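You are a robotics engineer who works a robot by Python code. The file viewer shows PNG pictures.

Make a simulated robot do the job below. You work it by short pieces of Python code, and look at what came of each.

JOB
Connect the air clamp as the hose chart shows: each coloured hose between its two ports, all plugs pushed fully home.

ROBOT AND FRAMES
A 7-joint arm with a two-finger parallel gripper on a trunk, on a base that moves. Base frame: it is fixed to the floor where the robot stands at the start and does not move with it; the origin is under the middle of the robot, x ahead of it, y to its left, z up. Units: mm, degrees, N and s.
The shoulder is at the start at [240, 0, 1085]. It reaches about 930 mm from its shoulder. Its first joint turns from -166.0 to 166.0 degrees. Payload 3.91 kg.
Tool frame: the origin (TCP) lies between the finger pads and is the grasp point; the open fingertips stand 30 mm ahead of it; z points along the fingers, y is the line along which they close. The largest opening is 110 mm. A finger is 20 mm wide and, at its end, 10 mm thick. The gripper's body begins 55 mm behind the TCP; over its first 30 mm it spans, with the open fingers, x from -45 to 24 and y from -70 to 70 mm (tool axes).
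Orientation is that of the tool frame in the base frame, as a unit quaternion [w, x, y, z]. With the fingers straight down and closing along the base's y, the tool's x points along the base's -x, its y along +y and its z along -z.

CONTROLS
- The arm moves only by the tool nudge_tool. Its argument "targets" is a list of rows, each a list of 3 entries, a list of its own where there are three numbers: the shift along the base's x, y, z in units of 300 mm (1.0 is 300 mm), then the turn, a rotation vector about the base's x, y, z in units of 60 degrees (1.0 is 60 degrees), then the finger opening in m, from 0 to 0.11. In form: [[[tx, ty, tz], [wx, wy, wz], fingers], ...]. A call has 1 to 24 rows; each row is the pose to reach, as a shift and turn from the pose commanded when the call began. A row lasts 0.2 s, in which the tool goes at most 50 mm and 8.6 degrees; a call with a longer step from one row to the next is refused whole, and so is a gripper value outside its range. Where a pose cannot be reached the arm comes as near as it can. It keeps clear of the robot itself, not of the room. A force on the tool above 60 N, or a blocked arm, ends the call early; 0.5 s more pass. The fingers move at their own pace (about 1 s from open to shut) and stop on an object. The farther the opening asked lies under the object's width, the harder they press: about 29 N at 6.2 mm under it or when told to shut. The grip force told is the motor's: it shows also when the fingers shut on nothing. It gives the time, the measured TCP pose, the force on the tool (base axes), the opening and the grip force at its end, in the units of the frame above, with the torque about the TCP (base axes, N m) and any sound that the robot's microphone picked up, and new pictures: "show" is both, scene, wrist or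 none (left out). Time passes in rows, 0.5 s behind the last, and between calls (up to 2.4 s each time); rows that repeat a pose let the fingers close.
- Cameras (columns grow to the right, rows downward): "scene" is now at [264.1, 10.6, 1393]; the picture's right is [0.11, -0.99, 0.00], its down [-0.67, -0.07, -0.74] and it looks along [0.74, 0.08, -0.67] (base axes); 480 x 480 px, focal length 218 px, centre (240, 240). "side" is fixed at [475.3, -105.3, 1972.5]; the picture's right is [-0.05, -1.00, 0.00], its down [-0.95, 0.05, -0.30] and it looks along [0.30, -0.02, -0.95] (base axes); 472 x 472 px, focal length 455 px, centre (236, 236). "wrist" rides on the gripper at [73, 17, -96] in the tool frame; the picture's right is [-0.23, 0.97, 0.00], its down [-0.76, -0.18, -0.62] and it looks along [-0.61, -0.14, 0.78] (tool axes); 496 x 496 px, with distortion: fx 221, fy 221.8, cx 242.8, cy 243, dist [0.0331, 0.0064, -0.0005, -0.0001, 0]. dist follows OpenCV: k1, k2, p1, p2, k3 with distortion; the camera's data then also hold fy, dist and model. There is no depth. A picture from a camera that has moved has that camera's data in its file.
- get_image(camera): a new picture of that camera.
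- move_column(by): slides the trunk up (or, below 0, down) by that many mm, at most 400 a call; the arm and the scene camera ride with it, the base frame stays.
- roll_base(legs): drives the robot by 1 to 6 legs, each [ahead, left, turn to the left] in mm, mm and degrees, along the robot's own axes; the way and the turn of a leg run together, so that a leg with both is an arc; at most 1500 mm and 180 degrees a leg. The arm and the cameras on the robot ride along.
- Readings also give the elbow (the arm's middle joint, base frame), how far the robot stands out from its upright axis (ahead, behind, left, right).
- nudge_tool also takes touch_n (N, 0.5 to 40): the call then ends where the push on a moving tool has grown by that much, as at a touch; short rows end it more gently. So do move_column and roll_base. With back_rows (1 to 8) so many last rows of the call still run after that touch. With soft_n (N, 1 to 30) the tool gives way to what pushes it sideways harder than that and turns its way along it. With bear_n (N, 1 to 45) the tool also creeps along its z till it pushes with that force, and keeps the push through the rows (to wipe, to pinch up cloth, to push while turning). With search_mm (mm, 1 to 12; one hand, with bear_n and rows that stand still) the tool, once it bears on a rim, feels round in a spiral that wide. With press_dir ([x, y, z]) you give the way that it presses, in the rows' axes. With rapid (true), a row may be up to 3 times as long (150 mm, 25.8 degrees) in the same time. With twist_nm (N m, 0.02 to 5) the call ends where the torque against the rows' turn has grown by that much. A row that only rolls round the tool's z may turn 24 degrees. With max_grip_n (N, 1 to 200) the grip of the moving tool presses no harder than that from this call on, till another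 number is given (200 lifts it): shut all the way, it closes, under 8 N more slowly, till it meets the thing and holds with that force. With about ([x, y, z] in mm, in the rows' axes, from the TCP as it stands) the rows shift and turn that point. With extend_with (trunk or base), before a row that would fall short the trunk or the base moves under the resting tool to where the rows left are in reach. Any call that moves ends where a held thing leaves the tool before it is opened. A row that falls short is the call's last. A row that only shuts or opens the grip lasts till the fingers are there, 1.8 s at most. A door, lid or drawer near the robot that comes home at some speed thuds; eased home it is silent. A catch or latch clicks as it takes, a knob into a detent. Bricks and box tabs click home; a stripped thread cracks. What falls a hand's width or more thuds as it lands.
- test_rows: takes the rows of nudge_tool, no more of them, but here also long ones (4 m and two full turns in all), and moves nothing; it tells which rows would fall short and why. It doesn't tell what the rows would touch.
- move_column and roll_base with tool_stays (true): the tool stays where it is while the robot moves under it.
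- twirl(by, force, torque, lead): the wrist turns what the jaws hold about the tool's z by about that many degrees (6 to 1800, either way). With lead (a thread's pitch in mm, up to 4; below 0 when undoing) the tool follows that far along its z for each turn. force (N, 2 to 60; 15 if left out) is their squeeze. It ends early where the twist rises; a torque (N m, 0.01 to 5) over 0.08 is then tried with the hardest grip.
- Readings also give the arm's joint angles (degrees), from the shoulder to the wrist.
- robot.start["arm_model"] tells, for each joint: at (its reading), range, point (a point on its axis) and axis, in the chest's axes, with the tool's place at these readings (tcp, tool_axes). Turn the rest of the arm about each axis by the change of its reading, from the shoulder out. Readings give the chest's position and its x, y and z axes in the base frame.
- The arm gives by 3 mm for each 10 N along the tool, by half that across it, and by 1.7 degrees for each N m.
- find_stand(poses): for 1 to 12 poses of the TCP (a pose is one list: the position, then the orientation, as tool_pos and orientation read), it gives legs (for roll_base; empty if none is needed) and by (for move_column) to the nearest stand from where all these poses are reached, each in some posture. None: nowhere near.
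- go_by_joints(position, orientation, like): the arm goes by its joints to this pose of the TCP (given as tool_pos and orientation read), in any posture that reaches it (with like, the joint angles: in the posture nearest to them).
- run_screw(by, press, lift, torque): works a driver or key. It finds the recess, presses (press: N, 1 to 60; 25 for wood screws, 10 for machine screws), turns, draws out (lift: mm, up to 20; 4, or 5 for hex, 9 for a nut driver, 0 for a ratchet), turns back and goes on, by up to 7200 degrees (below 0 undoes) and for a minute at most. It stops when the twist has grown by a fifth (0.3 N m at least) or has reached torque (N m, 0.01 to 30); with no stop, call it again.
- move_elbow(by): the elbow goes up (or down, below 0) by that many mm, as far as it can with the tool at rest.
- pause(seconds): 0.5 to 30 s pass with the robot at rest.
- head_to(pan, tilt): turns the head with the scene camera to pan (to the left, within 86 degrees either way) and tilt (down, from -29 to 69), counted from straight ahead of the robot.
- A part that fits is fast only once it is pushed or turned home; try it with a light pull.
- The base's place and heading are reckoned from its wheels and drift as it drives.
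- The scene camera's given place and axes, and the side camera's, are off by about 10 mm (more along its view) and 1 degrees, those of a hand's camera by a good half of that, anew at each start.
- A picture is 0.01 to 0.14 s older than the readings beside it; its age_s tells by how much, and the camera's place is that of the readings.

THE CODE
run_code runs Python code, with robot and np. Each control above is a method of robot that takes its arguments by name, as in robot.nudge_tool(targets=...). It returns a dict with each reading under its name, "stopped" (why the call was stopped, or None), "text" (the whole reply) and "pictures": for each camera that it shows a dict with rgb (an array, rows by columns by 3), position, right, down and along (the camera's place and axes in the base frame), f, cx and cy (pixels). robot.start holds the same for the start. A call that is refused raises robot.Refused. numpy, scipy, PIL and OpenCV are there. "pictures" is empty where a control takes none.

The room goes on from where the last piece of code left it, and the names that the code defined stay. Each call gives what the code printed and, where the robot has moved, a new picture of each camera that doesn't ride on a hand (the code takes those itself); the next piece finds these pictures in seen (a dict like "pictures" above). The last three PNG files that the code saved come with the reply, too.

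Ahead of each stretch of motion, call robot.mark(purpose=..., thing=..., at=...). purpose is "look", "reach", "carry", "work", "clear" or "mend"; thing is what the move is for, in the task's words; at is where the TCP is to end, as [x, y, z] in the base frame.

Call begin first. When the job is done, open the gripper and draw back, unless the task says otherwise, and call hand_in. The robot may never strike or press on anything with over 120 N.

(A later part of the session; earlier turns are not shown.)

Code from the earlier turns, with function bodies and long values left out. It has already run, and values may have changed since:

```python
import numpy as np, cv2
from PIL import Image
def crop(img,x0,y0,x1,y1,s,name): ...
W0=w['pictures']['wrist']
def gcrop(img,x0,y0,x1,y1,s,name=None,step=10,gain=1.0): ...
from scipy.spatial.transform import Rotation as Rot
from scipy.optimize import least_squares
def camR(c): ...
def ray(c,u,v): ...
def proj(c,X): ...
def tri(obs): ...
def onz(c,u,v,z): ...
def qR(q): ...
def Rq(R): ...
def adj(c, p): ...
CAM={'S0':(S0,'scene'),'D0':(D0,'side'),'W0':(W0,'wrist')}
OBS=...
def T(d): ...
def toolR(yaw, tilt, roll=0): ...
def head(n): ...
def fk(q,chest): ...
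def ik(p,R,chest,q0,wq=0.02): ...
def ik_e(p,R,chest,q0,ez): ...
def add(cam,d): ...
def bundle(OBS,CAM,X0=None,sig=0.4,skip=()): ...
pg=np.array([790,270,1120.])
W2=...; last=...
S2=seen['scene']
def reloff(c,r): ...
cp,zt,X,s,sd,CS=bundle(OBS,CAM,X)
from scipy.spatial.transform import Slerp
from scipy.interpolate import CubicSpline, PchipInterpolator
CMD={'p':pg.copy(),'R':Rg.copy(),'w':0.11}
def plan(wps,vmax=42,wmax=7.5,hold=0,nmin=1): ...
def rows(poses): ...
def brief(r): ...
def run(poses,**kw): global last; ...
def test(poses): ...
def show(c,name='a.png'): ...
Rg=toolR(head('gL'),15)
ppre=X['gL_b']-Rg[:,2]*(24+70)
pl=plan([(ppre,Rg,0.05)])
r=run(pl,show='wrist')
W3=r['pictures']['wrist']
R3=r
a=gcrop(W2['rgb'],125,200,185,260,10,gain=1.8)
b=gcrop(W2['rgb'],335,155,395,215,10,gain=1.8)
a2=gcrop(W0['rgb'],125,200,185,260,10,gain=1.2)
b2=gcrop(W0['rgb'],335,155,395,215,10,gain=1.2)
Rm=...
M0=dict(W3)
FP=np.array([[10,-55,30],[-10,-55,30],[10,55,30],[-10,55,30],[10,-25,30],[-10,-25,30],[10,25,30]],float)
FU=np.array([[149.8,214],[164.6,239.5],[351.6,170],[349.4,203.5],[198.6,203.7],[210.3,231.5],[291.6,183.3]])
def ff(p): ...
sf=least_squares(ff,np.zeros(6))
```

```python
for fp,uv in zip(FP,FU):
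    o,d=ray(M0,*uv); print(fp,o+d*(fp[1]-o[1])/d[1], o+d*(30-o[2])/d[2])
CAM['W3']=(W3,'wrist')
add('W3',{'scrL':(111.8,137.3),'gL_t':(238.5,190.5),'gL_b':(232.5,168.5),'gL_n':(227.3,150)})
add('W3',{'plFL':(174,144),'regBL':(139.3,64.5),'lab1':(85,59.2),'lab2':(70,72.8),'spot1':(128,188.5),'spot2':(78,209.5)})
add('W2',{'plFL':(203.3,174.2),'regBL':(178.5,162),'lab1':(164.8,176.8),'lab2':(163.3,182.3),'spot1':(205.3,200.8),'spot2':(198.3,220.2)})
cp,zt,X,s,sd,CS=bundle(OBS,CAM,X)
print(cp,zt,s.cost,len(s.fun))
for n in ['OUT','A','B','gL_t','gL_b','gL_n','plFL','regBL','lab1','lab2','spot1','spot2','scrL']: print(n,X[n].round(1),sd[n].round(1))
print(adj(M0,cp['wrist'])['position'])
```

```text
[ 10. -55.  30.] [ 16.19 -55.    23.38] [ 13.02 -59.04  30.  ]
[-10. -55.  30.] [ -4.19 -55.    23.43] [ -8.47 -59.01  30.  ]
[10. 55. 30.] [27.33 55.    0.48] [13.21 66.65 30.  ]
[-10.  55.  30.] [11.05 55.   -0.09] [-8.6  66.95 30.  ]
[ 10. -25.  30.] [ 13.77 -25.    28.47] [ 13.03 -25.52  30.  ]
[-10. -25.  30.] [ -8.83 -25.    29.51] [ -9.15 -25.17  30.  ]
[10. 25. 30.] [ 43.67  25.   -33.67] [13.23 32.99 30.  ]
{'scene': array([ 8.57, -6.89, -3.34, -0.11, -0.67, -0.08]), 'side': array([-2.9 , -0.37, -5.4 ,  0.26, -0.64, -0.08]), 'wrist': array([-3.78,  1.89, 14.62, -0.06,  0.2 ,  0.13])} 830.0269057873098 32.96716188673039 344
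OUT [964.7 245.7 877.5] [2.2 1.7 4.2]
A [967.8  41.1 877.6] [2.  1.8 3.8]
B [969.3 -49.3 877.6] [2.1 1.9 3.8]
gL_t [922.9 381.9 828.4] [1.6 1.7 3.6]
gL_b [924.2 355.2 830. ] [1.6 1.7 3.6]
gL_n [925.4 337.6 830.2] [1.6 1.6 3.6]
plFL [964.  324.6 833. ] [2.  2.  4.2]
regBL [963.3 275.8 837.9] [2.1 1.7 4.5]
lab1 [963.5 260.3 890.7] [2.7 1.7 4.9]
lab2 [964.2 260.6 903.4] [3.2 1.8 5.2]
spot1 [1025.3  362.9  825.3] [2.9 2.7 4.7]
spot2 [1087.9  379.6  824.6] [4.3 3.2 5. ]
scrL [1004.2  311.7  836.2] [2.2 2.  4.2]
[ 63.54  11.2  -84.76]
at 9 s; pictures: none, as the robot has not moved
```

```python
FING=[(fp.copy(),uv.copy()) for fp,uv in zip(FP,FU)]
def bundle(OBS,CAM,X0=None,sig=0.4,skip=(),fsig=0.001,tipsig=0.5,extra=None):
    names=[n for n in OBS if n not in skip]; Xi=[]
    for n in names:
        if X0 and n in X0: Xi.append(X0[n])
        elif len(OBS[n])>1: Xi.append(tri([(CAM[c][0],uv) for c,uv in OBS[n].items()])[0])
        else:
            c,uv=list(OBS[n].items())[0]; Xi.append(onz(CAM[c][0],*uv,830))
    kinds=['scene','side','wrist']; cn=list(CAM); nc=len(cn); m=26; n0=m+6*nc
    x0=np.r_[np.zeros(18),830.,np.zeros(7),np.zeros(6*nc),np.ravel(Xi)]
    def cams(x):
        cp={k:x[6*i:6*i+6] for i,k in enumerate(kinds)}; cs={}
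        for j,n in enumerate(cn):
            c,k=CAM[n]; cc=adj(c,cp[k]+x[m+6*j:m+6+6*j])
            if k=='wrist': cc['f']=c['f']*(1+x[22]); cc['fy']=c['fy']*(1+x[22])
            if n in('S0','W0'):
                Rz=Rot.from_euler('z',x[21],degrees=True).as_matrix(); cc['position']=Rz@cc['position']+[x[19],x[20],0]
                for a in('right','down','along'): cc[a]=Rz@cc[a]
            cs[n]=cc
        return cp,cs
    FPa=np.array([a for a,b in FING]); FUa=np.array([b for a,b in FING])
    idx={c:[n for n in names if c in OBS[n]] for c in cn}
    def f(x):
        cp,cs=cams(x); zt=x[18]
        Xs=dict(zip(names,x[n0:].reshape(-1,3))); r=[]
        for c in cn:
            ns=idx[c]
            if ns: r+=list(((proj(cs[c],np.array([Xs[n] for n in ns]))-np.array([OBS[n][c] for n in ns]))/sig).ravel())
        for n in names:
            if n[0] in 'gry' and n[1] in 'LR' : r.append((Xs[n][2]-zt)/1.5)
        Mc=adj(M0,cp['wrist']); Mc['f']=M0['f']*(1+x[22]); Mc['fy']=M0['fy']*(1+x[22])
        Q=FPa.copy(); Q[:,1]+=np.sign(Q[:,1])*x[23]; Q[:,2]+=x[24]; Q[:,0]+=np.sign(Q[:,0])*x[25]
        r+=list(((proj(Mc,Q)-FUa)/0.6).ravel())+[x[22]/fsig,x[23]/1.,x[24]/tipsig,x[25]/.7]
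        r+=list(cp['scene']/[7,7,15,.7,.7,.7])+list(cp['side']/[7,7,15,.7,.7,.7])+list(cp['wrist']/[4,4,12,.5,.5,.5])
        r+=list(x[19:22]/[2,2,.2])+list((x[m:n0].reshape(-1,6)/[.9,.9,.9,.12,.12,.12]).ravel())
        r+=[(Xs['A'][2]-Xs['P'][2])/.1,(Xs['B'][2]-Xs['P'][2])/.1,(Xs['CL'][2]-Xs['CR'][2])/.1,(Xs['scrL'][2]-Xs['scrR'][2])/.5]
        r+=list((Xs['A']+Xs['B']-2*Xs['P'])/.1)
        if extra: r+=list(extra(Xs))
        return np.array(r)
    s=least_squares(f,x0,x_scale='jac'); x=s.x
    sd=np.sqrt(np.diag(np.linalg.inv(s.jac.T@s.jac))); cp,cs=cams(x); s.sd=sd
    return cp,x[18],dict(zip(names,x[n0:].reshape(-1,3))),s,dict(zip(names,sd[n0:].reshape(-1,3))),cs
for kw in [dict(fsig=0.05,tipsig=15),dict(tipsig=15),dict()]:
    cp,zt,X,s,sd,CS=bundle(OBS,CAM,X,**kw)
    print(kw,cp,zt,s.cost,len(s.fun),s.x[22:26]*[100,1,1,1],s.sd[22:26]*[100,1,1,1])
    for n in ['OUT','A','B','CR','gL_t','gL_b','gL_n','plFL','regBL','spot1','spot2','scrL']: print('  ',n,X[n].round(1),sd[n].round(1))
    print(adj(M0,cp['wrist'])['position'])
```

```text
{'fsig': 0.05, 'tipsig': 15} {'scene': array([ 7.51, -4.89, -0.58, -0.01, -0.61, -0.1 ]), 'side': array([-3.59, -0.99, -0.82,  0.38, -0.58, -0.07]), 'wrist': array([-2.51, -0.28, 19.08, -0.18,  0.15,  0.09])} 826.2368844543704 29.27852491128783 362 [-0.31  0.86  0.92 -0.31] [0.43 0.36 4.16 0.16]
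   OUT [964.  247.6 873.3] [2.  1.5 4.9]
   A [966.8  42.9 873.7] [1.8 1.3 4.5]
   B [968.4 -47.4 873.7] [1.8 1.3 4.5]
   CR [ 973.9 -393.7  873.6] [2.5 2.1 4.7]
   gL_t [921.8 383.4 824.6] [1.1 1.8 4.4]
   gL_b [923.  356.7 826.4] [1.  1.7 4.4]
   gL_n [924.2 339.2 826.6] [1.  1.6 4.4]
   plFL [962.8 326.1 829.4] [1.4 1.9 4.9]
   regBL [961.9 277.5 834.7] [1.6 1.5 5.1]
   spot1 [1024.1  364.5  821.4] [2.5 2.7 5.4]
   spot2 [1086.6  381.1  820.6] [4.  3.2 5.8]
   scrL [1003.   313.4  832.3] [1.8 1.8 4.8]
[ 62.19  12.19 -79.92]
{'tipsig': 15} {'scene': array([ 8.19, -5.5 , -0.29, -0.  , -0.57, -0.1 ]), 'side': array([-2.6 , -1.2 , -0.32,  0.37, -0.53, -0.06]), 'wrist': array([-2.52,  0.18, 18.04, -0.17,  0.15,  0.09])} 826.9068329849683 29.52132959965468 362 [-0.02  0.9   0.2  -0.3 ] [0.1  0.35 4.03 0.16]
   OUT [964.1 247.4 873.9] [2.  1.5 4.8]
   A [967.1  42.8 874.1] [1.7 1.3 4.5]
   B [968.6 -47.5 874.1] [1.8 1.3 4.5]
   CR [ 974.1 -393.4  874.1] [2.5 2.1 4.6]
   gL_t [921.9 383.2 825.4] [1.1 1.7 4.3]
   gL_b [923.1 356.5 827.1] [1.  1.6 4.3]
   gL_n [924.3 339.  827.3] [1.  1.6 4.3]
   plFL [962.8 325.9 830.1] [1.4 1.9 4.8]
   regBL [962.1 277.3 835.1] [1.5 1.5 5. ]
   spot1 [1023.9  364.1  822.3] [2.5 2.6 5.3]
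   spot2 [1086.2  380.8  821.6] [4.  3.2 5.6]
   scrL [1003.1  313.3  832.8] [1.8 1.7 4.8]
[ 62.47  12.24 -81.01]
{} {'scene': array([ 8.19, -5.62, -0.4 , -0.01, -0.57, -0.1 ]), 'side': array([-2.63, -1.22, -0.47,  0.36, -0.53, -0.06]), 'wrist': array([-2.51,  0.3 , 17.9 , -0.17,  0.15,  0.09])} 827.0972309551843 29.522544877123657 362 [-0.02  0.89  0.   -0.3 ] [0.1  0.34 0.5  0.16]
   OUT [964.1 247.4 874.1] [1.9 1.2 2.7]
   A [967.1  42.7 874.3] [1.7 1.2 2.2]
   B [968.6 -47.5 874.3] [1.8 1.2 2.2]
   CR [ 974.1 -393.4  874.3] [2.5 2.1 2.4]
   gL_t [921.9 383.1 825.5] [1.1 1.6 1.9]
   gL_b [923.1 356.5 827.3] [1.  1.4 1.9]
   gL_n [924.3 338.9 827.5] [1.  1.4 1.9]
   plFL [962.8 325.9 830.3] [1.4 1.7 2.9]
   regBL [962.1 277.3 835.3] [1.5 1.3 3.4]
   spot1 [1023.9  364.1  822.5] [2.5 2.5 3.5]
   spot2 [1086.2  380.8  821.8] [4.  3.1 4. ]
   scrL [1003.1  313.2  833. ] [1.8 1.6 2.8]
[ 62.47  12.25 -81.2 ]
at 9 s; pictures: none, as the robot has not moved
```

```python
def wcam(c): return adj(c,cp['wrist'])
Wc=CS['W3']
E={'rl':(220.1,158.1),'rr':(237.4,151.6),'fl':(227.6,182.6),'fr':(244.1,178.8),'tl':(233.8,187.4),'tr':(242.1,185.9),'te':(239.1,194.5),'nl':(221.3,148),'nr':(232,143.5)}
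for k,v in E.items(): print(k,onz(Wc,*v,827.2))
DIM=dict(L=26,D=15,l=14,d=8,ln=9,dn=9.5)
def circ(c,a,rad,n=40):
    u=np.cross(a,[0.123,0.2,1]); u/=np.linalg.norm(u); v=np.cross(a,u); t=np.linspace(0,2*np.pi,n)
    return c+rad*(np.outer(np.cos(t),u)+np.outer(np.sin(t),v))
def plug_parts(c,a,dim=None):
    m=dim or DIM; L=m['L']/2
    return [(c-a*L,c+a*L,m['D']/2),(c+a*L,c+a*(L+m['l']),m['d']/2),(c-a*(L+m['ln']),c-a*L,m['dn']/2)]
def overlay(cam,box,s,plugs=(),pts=(),circs=(),name='a.png',gain=1.2):
    x0,y0,x1,y1=box; im=gcrop(cam['rgb'],x0,y0,x1,y1,s,gain=gain)
    def px(Q): return ((proj(cam,np.atleast_2d(Q))-[x0,y0]+0.5)*s*16).astype(np.int32)
    for c,a in plugs:
        for p0,p1,rad in plug_parts(c,a):
            A=px(circ(p0,a,rad)); B=px(circ(p1,a,rad))
            cv2.polylines(im,[cv2.convexHull(np.vstack([A,B]))],True,(255,0,255),1,cv2.LINE_AA,4)
    for c,a,rad in circs: cv2.polylines(im,[px(circ(c,a,rad))],True,(0,255,255),1,cv2.LINE_AA,4)
    for p in pts: cv2.circle(im,tuple(int(v) for v in px(p)[0]),3*16,(255,255,0),1,cv2.LINE_AA,4)
    if name: Image.fromarray(im).save(name)
    return im
def hv(yaw,pitch=0): 
    y,p=np.radians([yaw,pitch]); return np.array([np.cos(y)*np.cos(p),np.sin(y)*np.cos(p),np.sin(p)])
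c=onz(Wc,232.3,167.8,827.2); print(c)
im1=overlay(Wc,(200,130,270,205),10,[(c,hv(93.5))],name=None)
im2=overlay(CS['W2'],(205,145,255,195),15,[(c,hv(93.5))],name=None)
Image.fromarray(np.hstack([im1,im2])).save('a.png')
```

```text
rl [931.49 345.16 827.2 ]
rr [916.4  341.98 827.2 ]
fl [930.21 370.4  827.2 ]
fr [914.62 369.02 827.2 ]
tl [925.54 376.84 827.2 ]
tr [917.56 376.56 827.2 ]
te [921.94 386.25 827.2 ]
nl [928.59 336.77 827.2 ]
nr [919.5  334.58 827.2 ]
[923.16 355.92 827.2 ]
at 9 s; pictures: a.png
```

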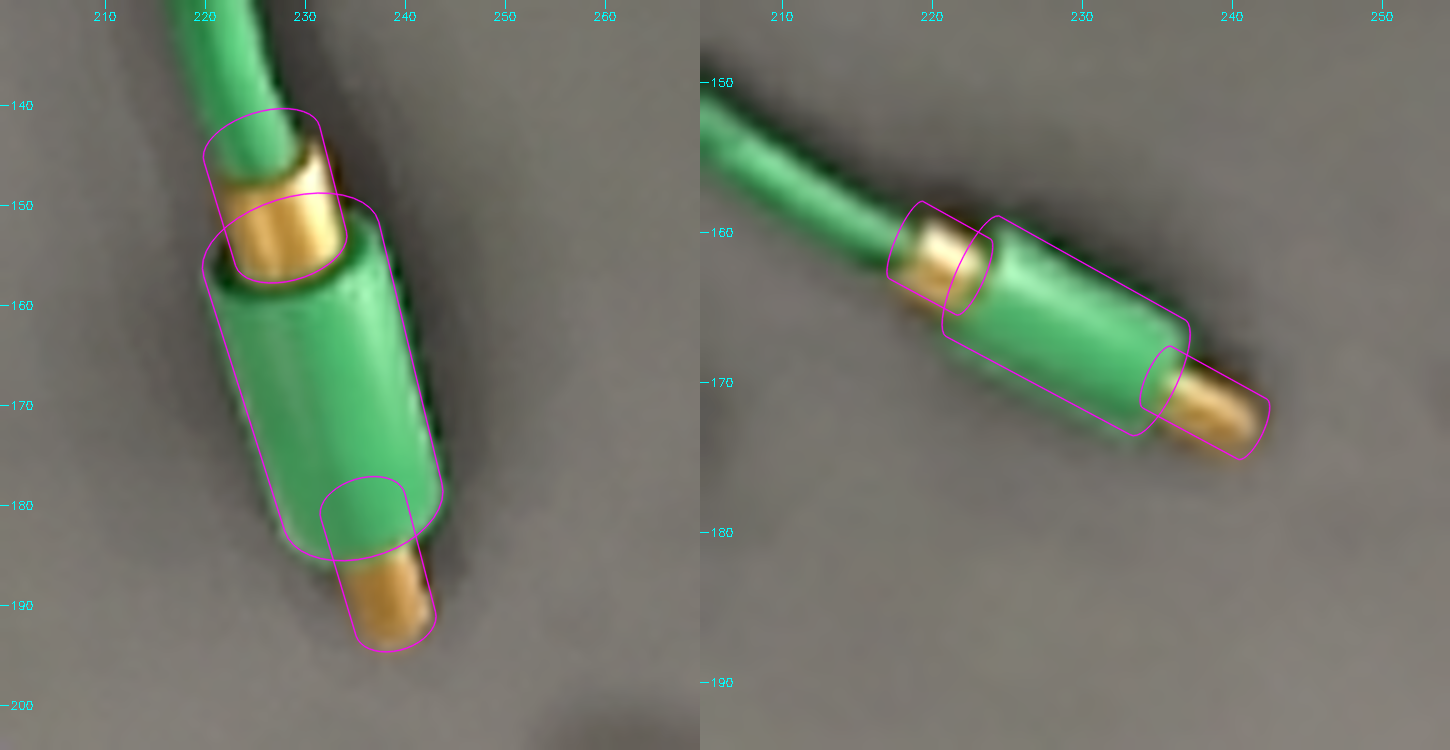

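```python
ZP=827.2; ZT=819.7
def grasp_pose(c,yaw,tilt,clear=1.0,back=1.0,zt=None):
    zt=ZT if zt is None else zt
    R=toolR(yaw,tilt); t=np.radians(tilt)
    z=zt+clear+30*np.cos(t)+9.7*np.sin(t); s_=(z-c[2])/np.cos(t)
    return c-hv(yaw)*back-R[:,2]*s_,R
pG,RG=grasp_pose(c,93.3,12); print(pG)
pl=plan([(pG-RG[:,2]*12,RG,0.034)],vmax=30)
r=run(pl,show='wrist'); W4=r['pictures']['wrist']; R4=r; print(CMD['R'].T@(W4['position']-CMD['p']))
overlay(wcam(W4),(170,130,330,270),7,[(c,hv(93.5))],name='a.png');
show(W4,'b.png')
```

```text
[923.52 349.65 852.06]
{'t': 10.5, 'stopped': None, 'tool_pos': [924.2, 345.6, 862.4], 'orientation': [-0.074, 0.725, -0.68, -0.077], 'force': [0.6, -0.5, 0.9], 'torque': [0.02, -0.01, 0.03], 'width': 34.1, 'gripper_force': 0.0, 'joint angles': [-64.7, 87.5, 90.2, 59.7, -75.7, -88.3, -89.1]}
  > joints allow a turn about the tool's z of: [260.0, -80.0]
  err [ 0.53 -1.56 -1.4 ] [ 0.27 -0.13  0.35]
[ 75.5   16.77 -93.75]
at 11 s; pictures: scene, side, a.png, b.png
```

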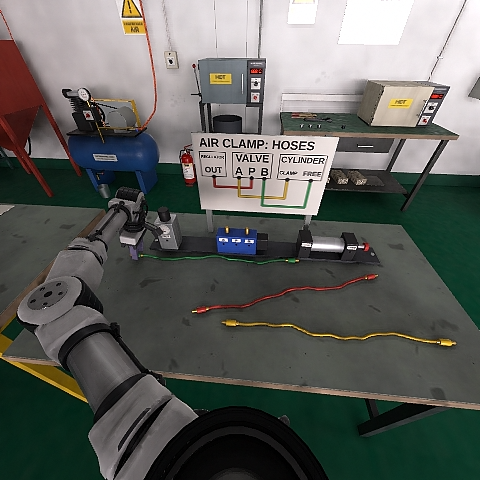

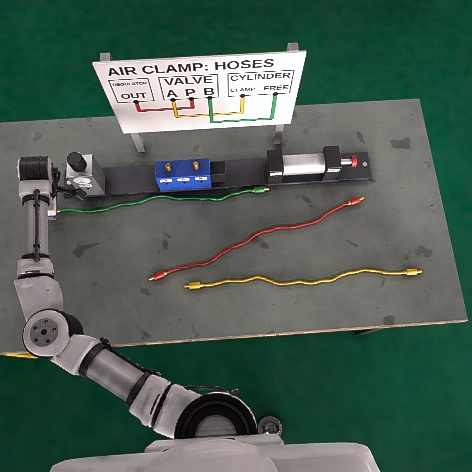

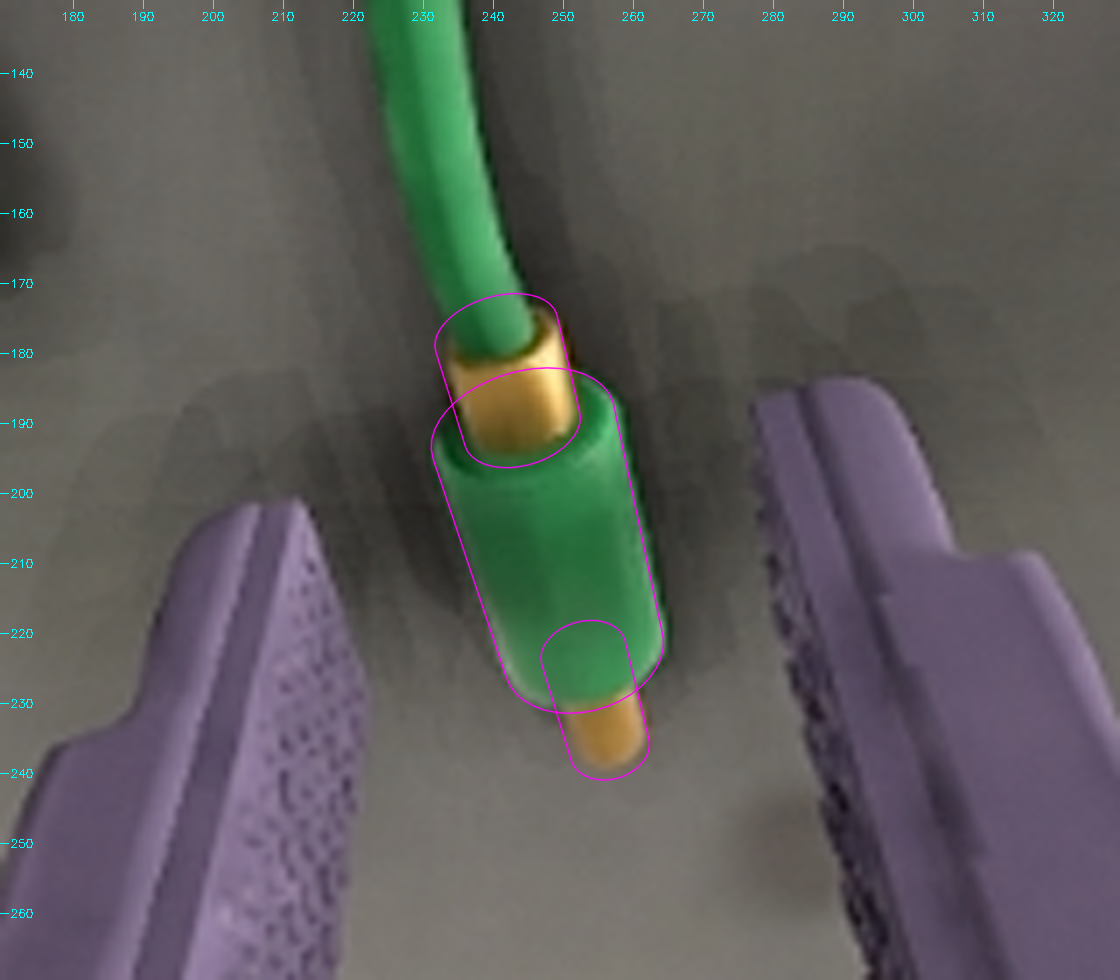

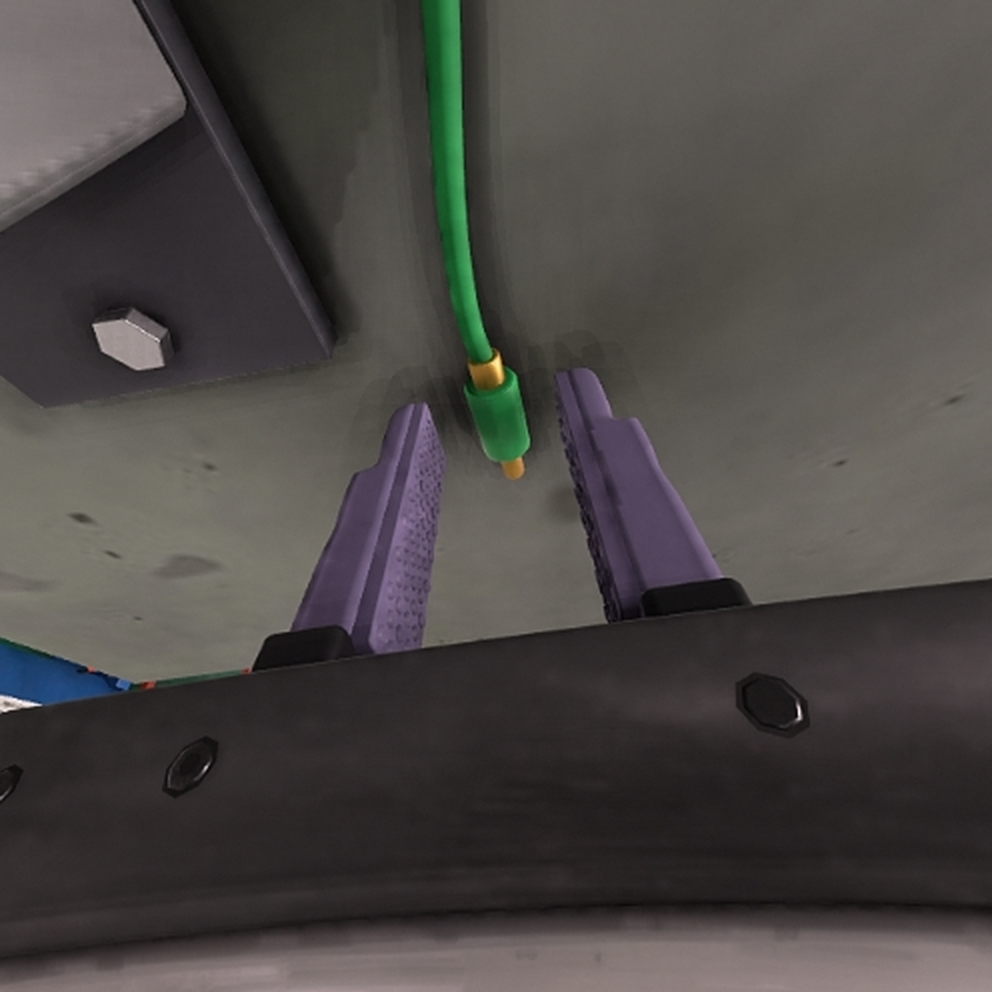

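```python
for n in ['scrL','plFL','regBL','spot1','spot2']: print(n,proj(wcam(W4),X[n]))
gcrop(W4['rgb'],20,30,190,270,5,'a.png',gain=1.5);
```

```text
scrL [ 65.78 172.57]
plFL [163.15 179.19]
regBL [91.62 54.1 ]
spot1 [103.9  234.22]
spot2 [ 39.59 259.46]
at 11 s; pictures: a.png
```

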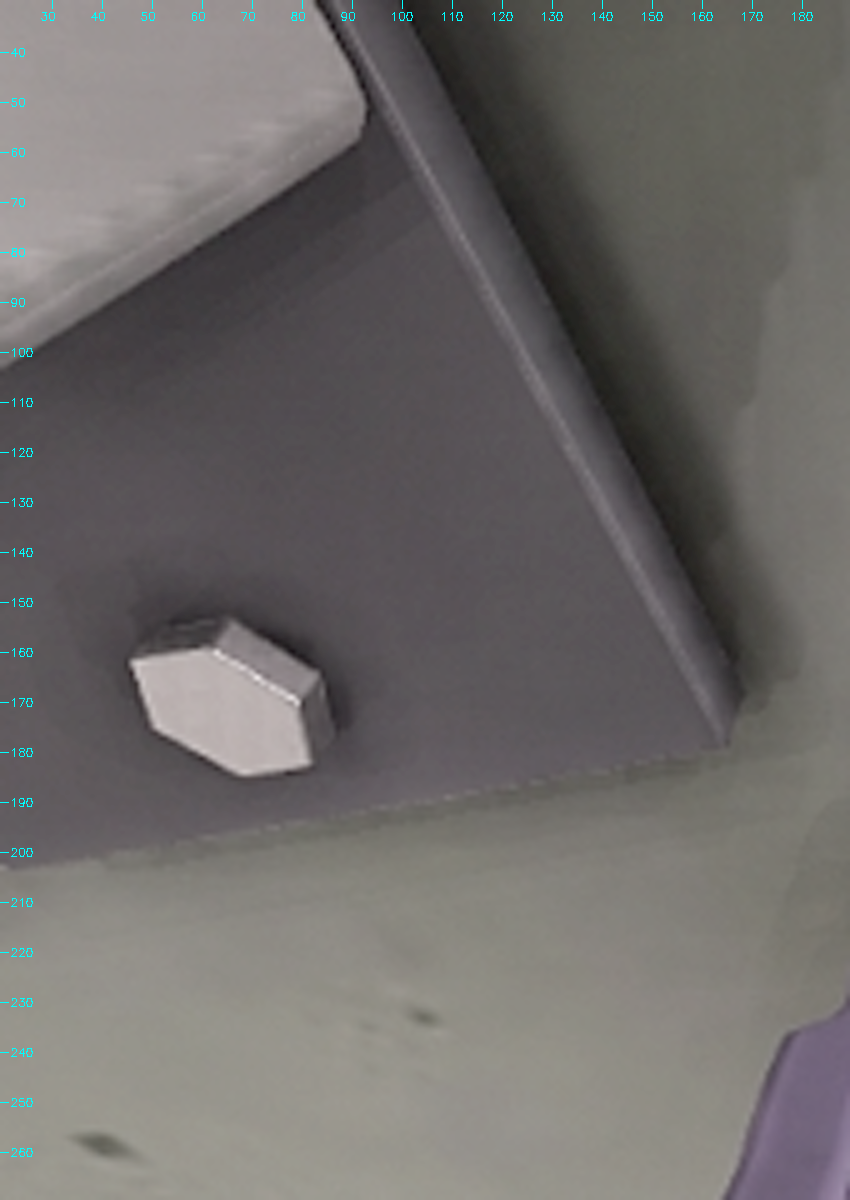

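```python
CAM['W4']=(W4,'wrist')
add('W4',{'scrL':(65.2,172),'plFL':(164,178.3),'regBL':(92.5,53.5),'spot1':(104,233),'spot2':(40,258.5),'gL_b':tuple(proj(wcam(W4),c)+[0.3,0])})
add('W3',{'gL_b':(232.5,167.8)})
FING+=[(np.array([10,-17.05,30]),np.array([212.2,200.8])),(np.array([10,17.05,30]),np.array([276.9,186.3])),(np.array([-10,-17.05,30]),np.array([222.2,229.5]))]
ex=lambda Xs:[(Xs['spot1'][2]-Xs['gL_b'][2]+7.5)/.4,(Xs['spot2'][2]-Xs['gL_b'][2]+7.5)/.4]
cp,zt,X,s,sd,CS=bundle(OBS,CAM,X,extra=ex)
print(cp,zt,s.cost,len(s.fun),s.x[22:26])
for n in ['OUT','A','B','CR','gL_b','plFL','regBL','spot1','spot2','scrL','gR_b']: print('  ',n,X[n].round(1),sd[n].round(1))
Mc=adj(M0,cp['wrist']); print(Mc['position'])
def tcp_of(cam):
    # tool pose from a (corrected) wrist camera
    R=camR(cam).T@camR(Mc); return cam['position']-R@Mc['position'],R
pt,Rt=tcp_of(CS['W4']); print('tcp',pt,'cmd',CMD['p'],'plug in tool',Rt.T@(X['gL_b']-pt), np.degrees(Rot.from_matrix(Rt@CMD['R'].T).as_rotvec()))
print('lowest corner above table',(pt+Rt@[9.7,0,30])[2]-(X['gL_b'][2]-7.5))
```

```text
{'scene': array([ 7.91, -5.63, -0.44, -0.  , -0.6 , -0.12]), 'side': array([-2.85, -1.44, -0.27,  0.39, -0.55, -0.09]), 'wrist': array([-2.53,  0.35, 17.57, -0.19,  0.16,  0.06])} 827.3971611257731 32.030945797772766 388 [-0.    1.04  0.01 -0.2 ]
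   OUT [964.  247.1 874.1] [1.8 1.  2.5]
   A [966.7  42.5 874.6] [1.6 1.1 1.9]
   B [968.2 -47.7 874.6] [1.6 1.1 1.9]
   CR [ 973.5 -393.5  874.6] [2.3 1.8 2.1]
   gL_b [923.  355.7 827.5] [0.7 1.1 1.4]
   plFL [962.9 326.2 829.2] [1.1 1.4 2.2]
   regBL [962.3 277.2 834.5] [1.1 0.9 2.1]
   spot1 [1025.7  365.3  820.1] [1.2 1.3 1.5]
   spot2 [1088.   381.6  820. ] [1.6 1.4 1.5]
   scrL [1002.7  312.6  833.7] [1.3 1.1 1.8]
   gR_b [ 957.  -201.9  827.4] [1.9 1.3 2. ]
[ 62.64  12.27 -81.49]
tcp [923.96 345.46 862.41] cmd [923.67 347.16 863.8 ] plug in tool [-2.69  0.39 36.28] [ 0.21 -0.03  0.31]
lowest corner above table 11.01876331363701
at 11 s; pictures: none, as the robot has not moved
```

```python
ZT=820.0; ZP=827.5
def T(d): 
    r=tri([(CS[k],v) for k,v in d.items()]); return r[0].round(1),r[1]
print('solenoid top front R',T({'W1':(311,250.8),'S1':(267.3,238.7),'D0':(225,173.3)}))
print('valve top front R',T({'W1':(332,249),'S1':(256,235.8),'D0':(210,174.3)}))
print('cyl L top front L',T({'W1':(261.8,260.3),'S2':(301,240.5),'D0':(267.5,170)}))
print('cyl L top front R',T({'W1':(248.5,263),'S2':(311.5,240.7),'D0':(282,170)}))
print('plate FR',T({'W1':(159,260.5),'S1':(380,262),'D0':(371,177.5)}))
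p=CMD['p']+CMD['R']@[-1.2,0.3,10.2]
pl=[((CMD['p']+p)/2,CMD['R'],0.030),(p,CMD['R'],0.026),(p,CMD['R'],0.0),(p,CMD['R'],0.0)]
r=run(pl,show='wrist'); W5=r['pictures']['wrist']; R5=r
pt,Rt=tcp_of(wcam(W5)); print(pt,CMD['p'])
overlay(wcam(W5),(190,150,320,280),8,[(X['gL_b'],hv(93.3))],name='a.png');
```

```text
solenoid top front R (array([ 978.2, -112. ,  895.2]), [array([1. , 0.7]), array([0.4, 0.7]), array([ 0.2, -0.2])])
valve top front R (array([968.4, -72.5, 912.8]), [array([0.6, 1.3]), array([0.4, 0.8]), array([-0.3,  0.1])])
cyl L top front L (array([ 978.8, -224.9,  899.4]), [array([1.5, 1. ]), array([-0.1,  0.7]), array([1.2, 0.2])])
cyl L top front R (array([ 973.6, -258.3,  906.5]), [array([0.5, 1.2]), array([0.1, 0.7]), array([0.1, 0.2])])
plate FR (array([ 975.8, -511.8,  828.6]), [array([ 0. , -0.1]), array([ 0.1, -0. ]), array([-0.1, -0.1])])
{'t': 12.0, 'stopped': None, 'tool_pos': [923.8, 349.9, 853.6], 'orientation': [-0.074, 0.725, -0.681, -0.078], 'force': [-0.3, 0.0, 0.5], 'torque': [-0.01, -0.01, 0.03], 'width': 13.7, 'gripper_force': 29.3, 'joint angles': [-64.7, 89.4, 93.1, 59.1, -78.8, -86.7, -88.7]}
  > mean force: [0.04, -0.09, 0.31]
  > joints allow a turn about the tool's z of: [260.0, -80.0]
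  err [ 0.62 -0.53 -0.47] [ 0.34 -0.04  0.28]
[923.59 351.2  852.92] [923.18 350.43 854.07]
at 12 s; pictures: scene, side, a.png
```

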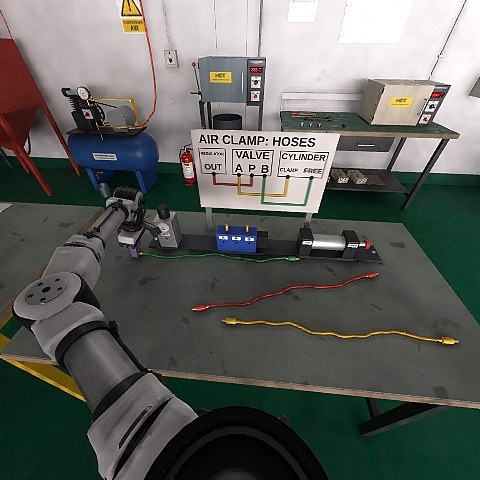

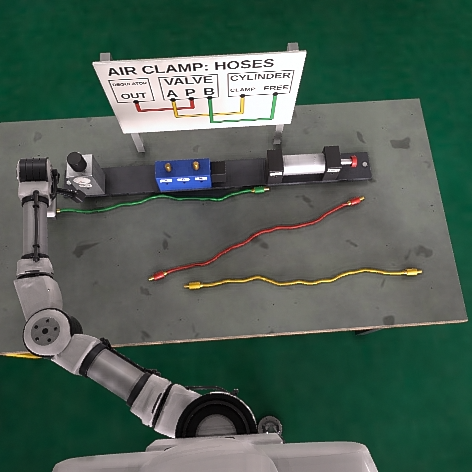

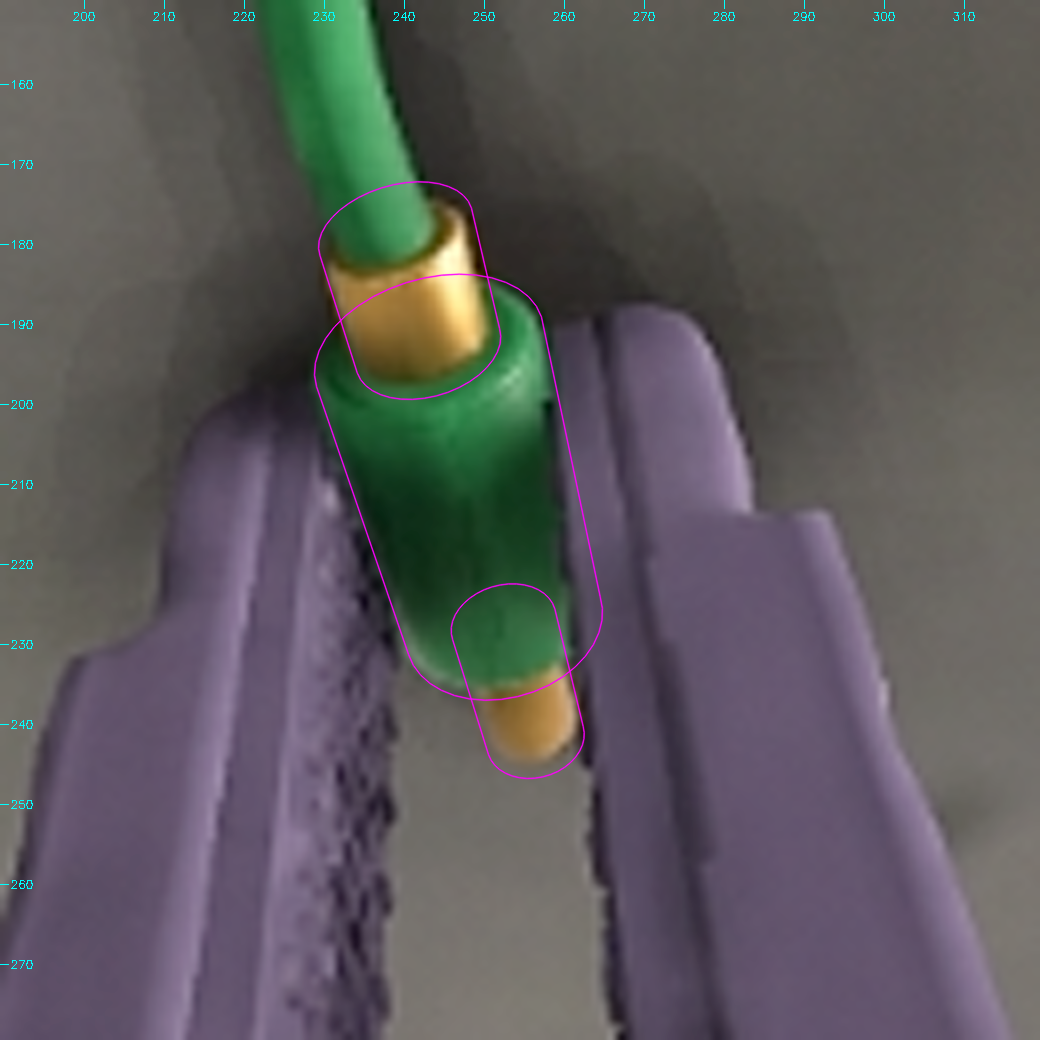

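```python
HC=Rt.T@(X['gL_b']-pt); HA=Rt.T@hv(93.3); print(HC,HA)
YAW=0.85
def pose_for(c,yaw,tilt=12,hc=None):
    R=toolR(yaw,tilt); return np.array(c,float)-R@(HC if hc is None else hc),R
w1=pose_for([895,352,868],88); w2=pose_for([845,270,915],62); w3=pose_for([845,70,912],15)
pl=plan([(*w1,0),(*w2,0),(*w3,0)],vmax=36); test(pl)
robot.mark(purpose='carry',thing='green hose plug to valve port B',at=pose_for(X['B']-hv(YAW)*13,YAW)[0].tolist())
r=run(pl,show='wrist'); W6=r['pictures']['wrist']; R6=r
pt,Rt=tcp_of(wcam(W6))
overlay(wcam(W6),(0,0,496,496),2,[(pt+Rt@HC,Rt@HA)],pts=[X[k] for k in ['A','P','B','OUT','CL','CR']],name='a.png');
```

```text
[ 0.88  0.35 25.79] [-0.98 -0.01  0.21]
13 every row is in reach
{'t': 15.0, 'stopped': None, 'tool_pos': [841.4, 70.1, 939.4], 'orientation': [0.105, -0.13, 0.986, 0.015], 'force': [-0.5, 0.7, -0.6], 'torque': [0.03, -0.02, 0.01], 'width': 13.7, 'gripper_force': 29.1, 'joint angles': [-76.0, 95.0, 83.2, 116.2, -87.4, -87.1, -55.8]}
  > joints allow a turn about the tool's z of: [220.0, -120.0]
  err [0.66 1.61 1.99] [ 0.17 -0.13  0.04]
at 15 s; pictures: scene, side, a.png
```

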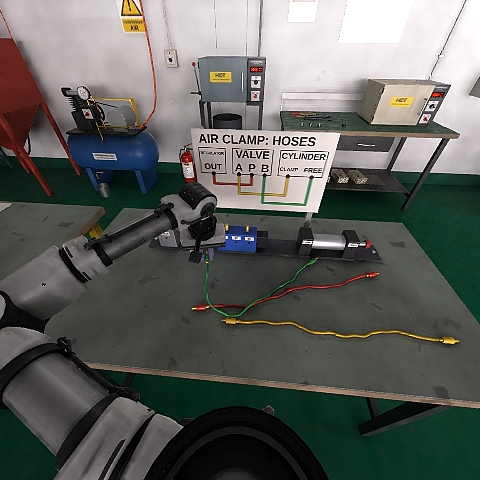

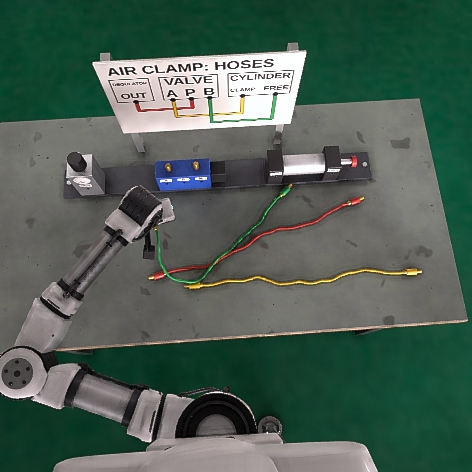

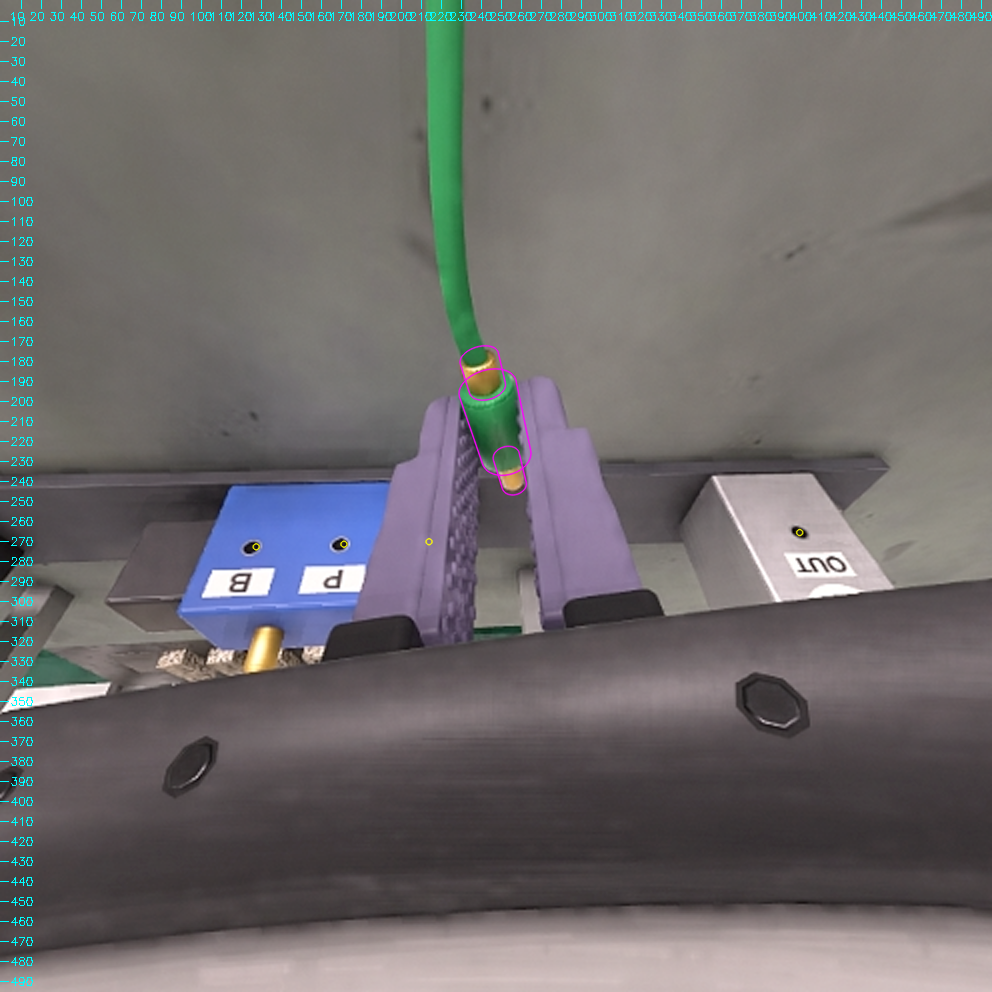

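```python
def hole(cam,uv,rad=9):
    g=np.asarray(cam['rgb']).astype(float).max(2)
    u,v=int(round(uv[0])),int(round(uv[1])); sub=g[v-rad:v+rad+1,u-rad:u+rad+1]
    sub=cv2.resize(sub,None,fx=8,fy=8,interpolation=cv2.INTER_CUBIC)
    lo=np.percentile(sub,2); hi=np.median(sub); m=(sub<lo+(hi-lo)*0.5).astype(np.uint8)
    n,lab,st,ce=cv2.connectedComponentsWithStats(m)
    k=1+np.argmin([np.linalg.norm(ce[i]-sub.shape[0]/2)/np.sqrt(st[i,4]) for i in range(1,n)])
    return (u-rad+(ce[k][0]+.5)/8-.5, v-rad+(ce[k][1]+.5)/8-.5), st[k,2]/8, st[k,3]/8
CAM['W6']=(W6,'wrist')
for k in ['B','P','OUT']:
    uv=proj(wcam(W6),X[k]); h=hole(W6,uv); print(k,uv,h); OBS[k]['W6']=h[0]
def ex(Xs):
    r=[(Xs['spot1'][2]-Xs['gL_b'][2]+7.5)/.4,(Xs['spot2'][2]-Xs['gL_b'][2]+7.5)/.4]
    r+=[(Xs['OUT'][2]-Xs['P'][2])/1.0,(Xs['CL'][2]-Xs['P'][2])/1.0]
    d=(Xs['CR']-Xs['OUT'])[:2]; n=np.array([-d[1],d[0]])/np.linalg.norm(d)
    r+=[((Xs[k]-Xs['OUT'])[:2]@n)/(0.2 if k=='CL' else 1.0) for k in ['P','CL']]+[((Xs['A']-Xs['B'])[:2]@n)/0.1]
    return r
def rebundle():
    global cp,zt,X,s,sd,CS,Mc
    cp,zt,X,s,sd,CS=bundle(OBS,CAM,X,extra=ex); Mc=adj(M0,cp['wrist'])
    print('cost',round(s.cost,1),len(s.fun),'wrist',cp['wrist'],'zt',zt)
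    for n in ['OUT','A','P','B','CL','CR']: print('  ',n,X[n].round(1),sd[n].round(1))
    d=X['OUT']-X['CR']; print('normal yaw',np.degrees(np.arctan2(-d[0],d[1])))
rebundle()
pt,Rt=tcp_of(CS['W6']); print(pt-CMD['p'])
im1=overlay(CS['W6'],(105,255,190,305),10,circs=[(X[k],hv(YAW),4.3) for k in ['B','P']],name=None)
im2=overlay(CS['W6'],(215,165,285,255),8,[(pt+Rt@HC,Rt@HA)],name=None)
def stack(ims,name='a.png'):
    H=max(i.shape[0] for i in ims); Image.fromarray(np.hstack([np.pad(i,((0,H-i.shape[0]),(0,6),(0,0))) for i in ims])).save(name)
stack([im1,im2]); gcrop(seen['side']['rgb'],135,140,385,305,5,'b.png');
```

```text
B [127.36 272.68] ((np.float64(125.26949152542373), np.float64(273.3608050847458)), np.float64(8.25), np.float64(6.125))
P [171.24 271.36] ((np.float64(169.51210496613996), np.float64(271.847262979684)), np.float64(7.75), np.float64(6.25))
OUT [399.1  265.55] ((np.float64(399.27707219251334), np.float64(265.7438725490196)), np.float64(8.125), np.float64(6.25))
cost 33.4 405 wrist [-2.55  0.33 17.52 -0.18  0.16  0.04] zt 827.8462292012301
   OUT [962.9 246.6 875.4] [1.  0.9 1.4]
   A [966.   41.9 875.5] [1.  0.9 1.3]
   P [966.7  -3.2 875.5] [1.1 0.9 1.3]
   B [967.4 -48.3 875.5] [1.2 0.9 1.3]
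   CL [ 970.3 -243.1  875.3] [1.5 1.3 1.5]
   CR [ 972.6 -393.4  875.3] [1.9 1.7 1.5]
normal yaw 0.8647821104401211
[2.03 1.   2.14]
at 15 s; pictures: a.png, b.png
```

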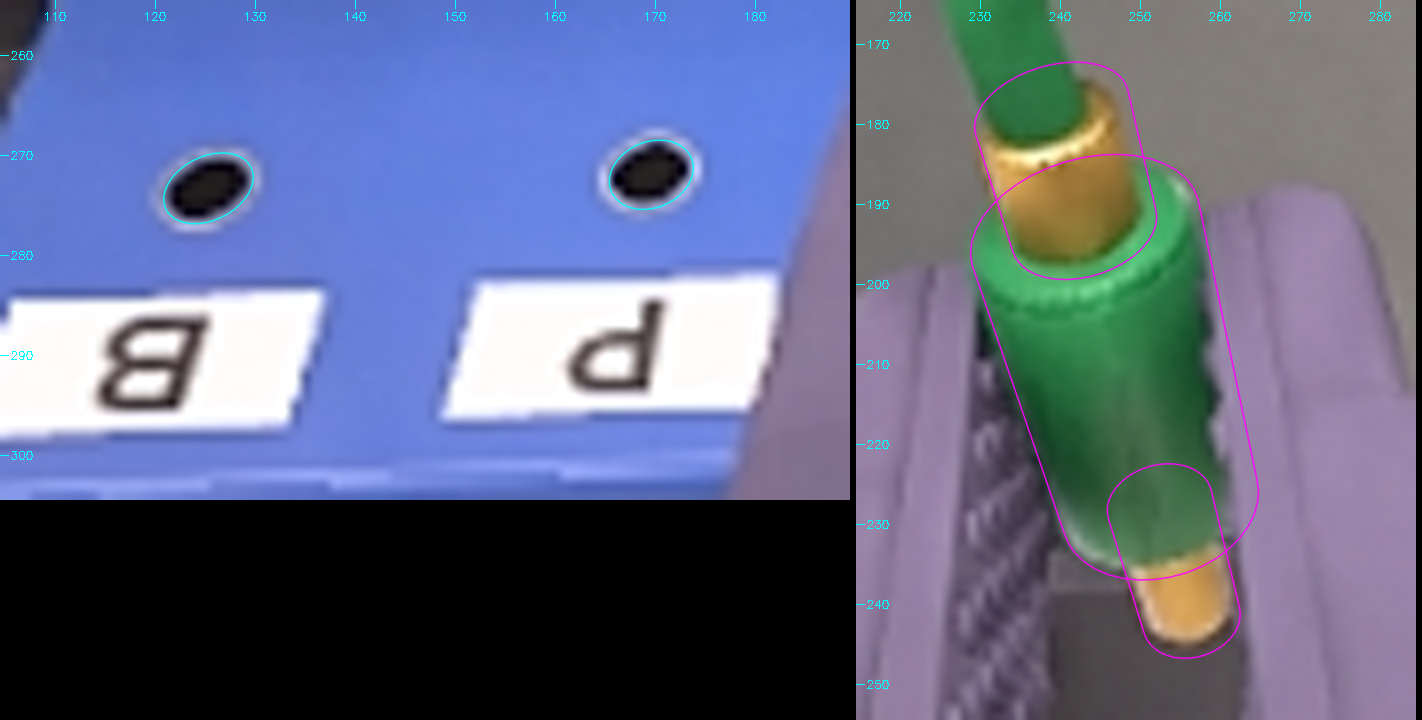

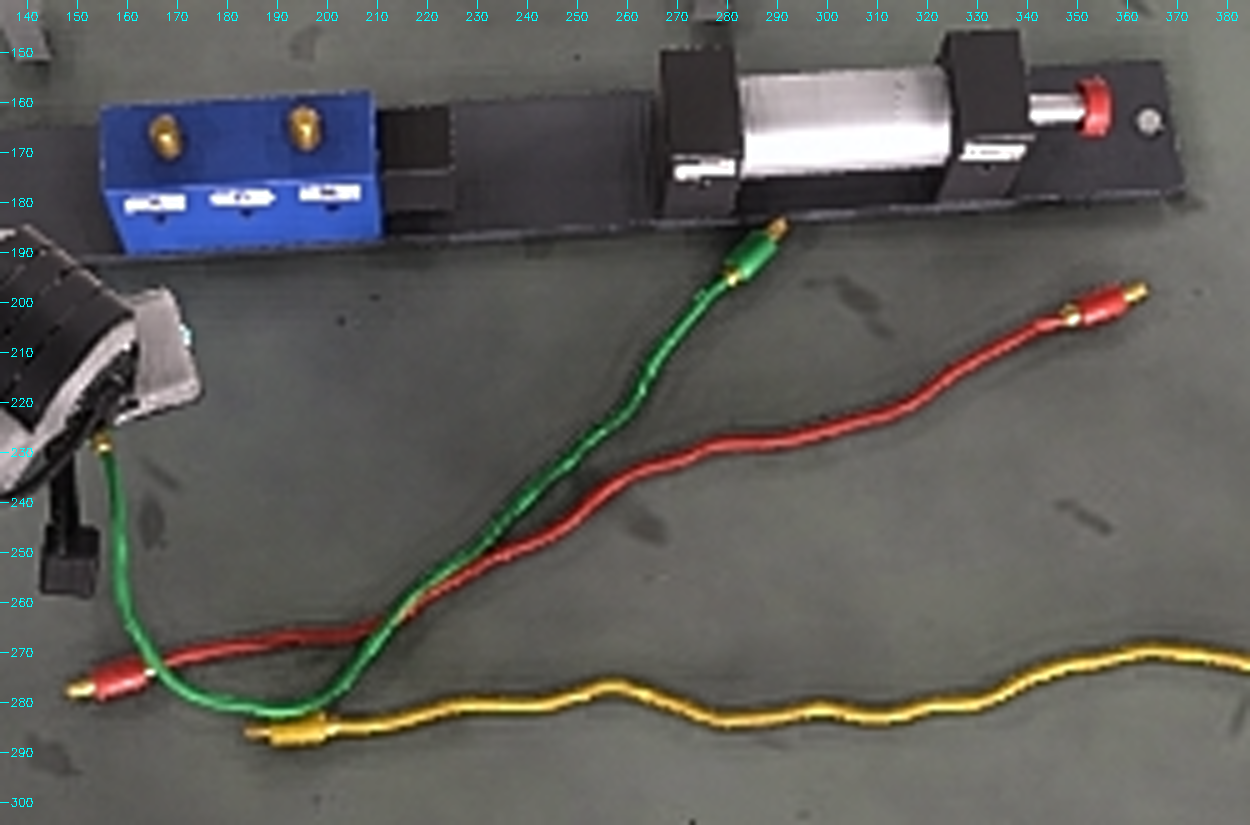

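```python
DIM.update(d=7,l=14,dn=9)
YAW=0.86; N=hv(YAW)
w1=pose_for(X['B']-N*75+[0,22,12],4); w2=pose_for(X['B']-N*41,YAW)
pl=plan([(*w1,0),(*w2,0)],vmax=32); print(len(pl))
r=run(pl,show='wrist'); W7=r['pictures']['wrist']; R7=r
pt,Rt=tcp_of(wcam(W7)); print(pt-CMD['p'])
im1=overlay(wcam(W7),(200,165,310,300),7,[(pt+Rt@HC,Rt@HA)],circs=[(X[k],N,4.3) for k in ['B','P']],name=None)
stack([im1,cv2.resize(W7['rgb'],None,fx=1.9,fy=1.9,interpolation=cv2.INTER_CUBIC)])
```

```text
6
{'t': 16.9, 'stopped': None, 'tool_pos': [922.9, -50.3, 901.0], 'orientation': [0.104, -0.01, 0.995, 0.002], 'force': [-0.2, 0.3, 0.4], 'torque': [0.02, 0.02, -0.03], 'width': 13.7, 'gripper_force': 28.9, 'joint angles': [-54.9, 92.5, 88.0, 104.4, -83.6, -83.8, -51.1]}
  > joints allow a turn about the tool's z of: [220.0, -120.0]
  err [ 0.98 -0.98  0.04] [0.11 0.07 0.3 ]
[-0.54 -0.56 -0.58]
at 17 s; pictures: scene, side, a.png
```

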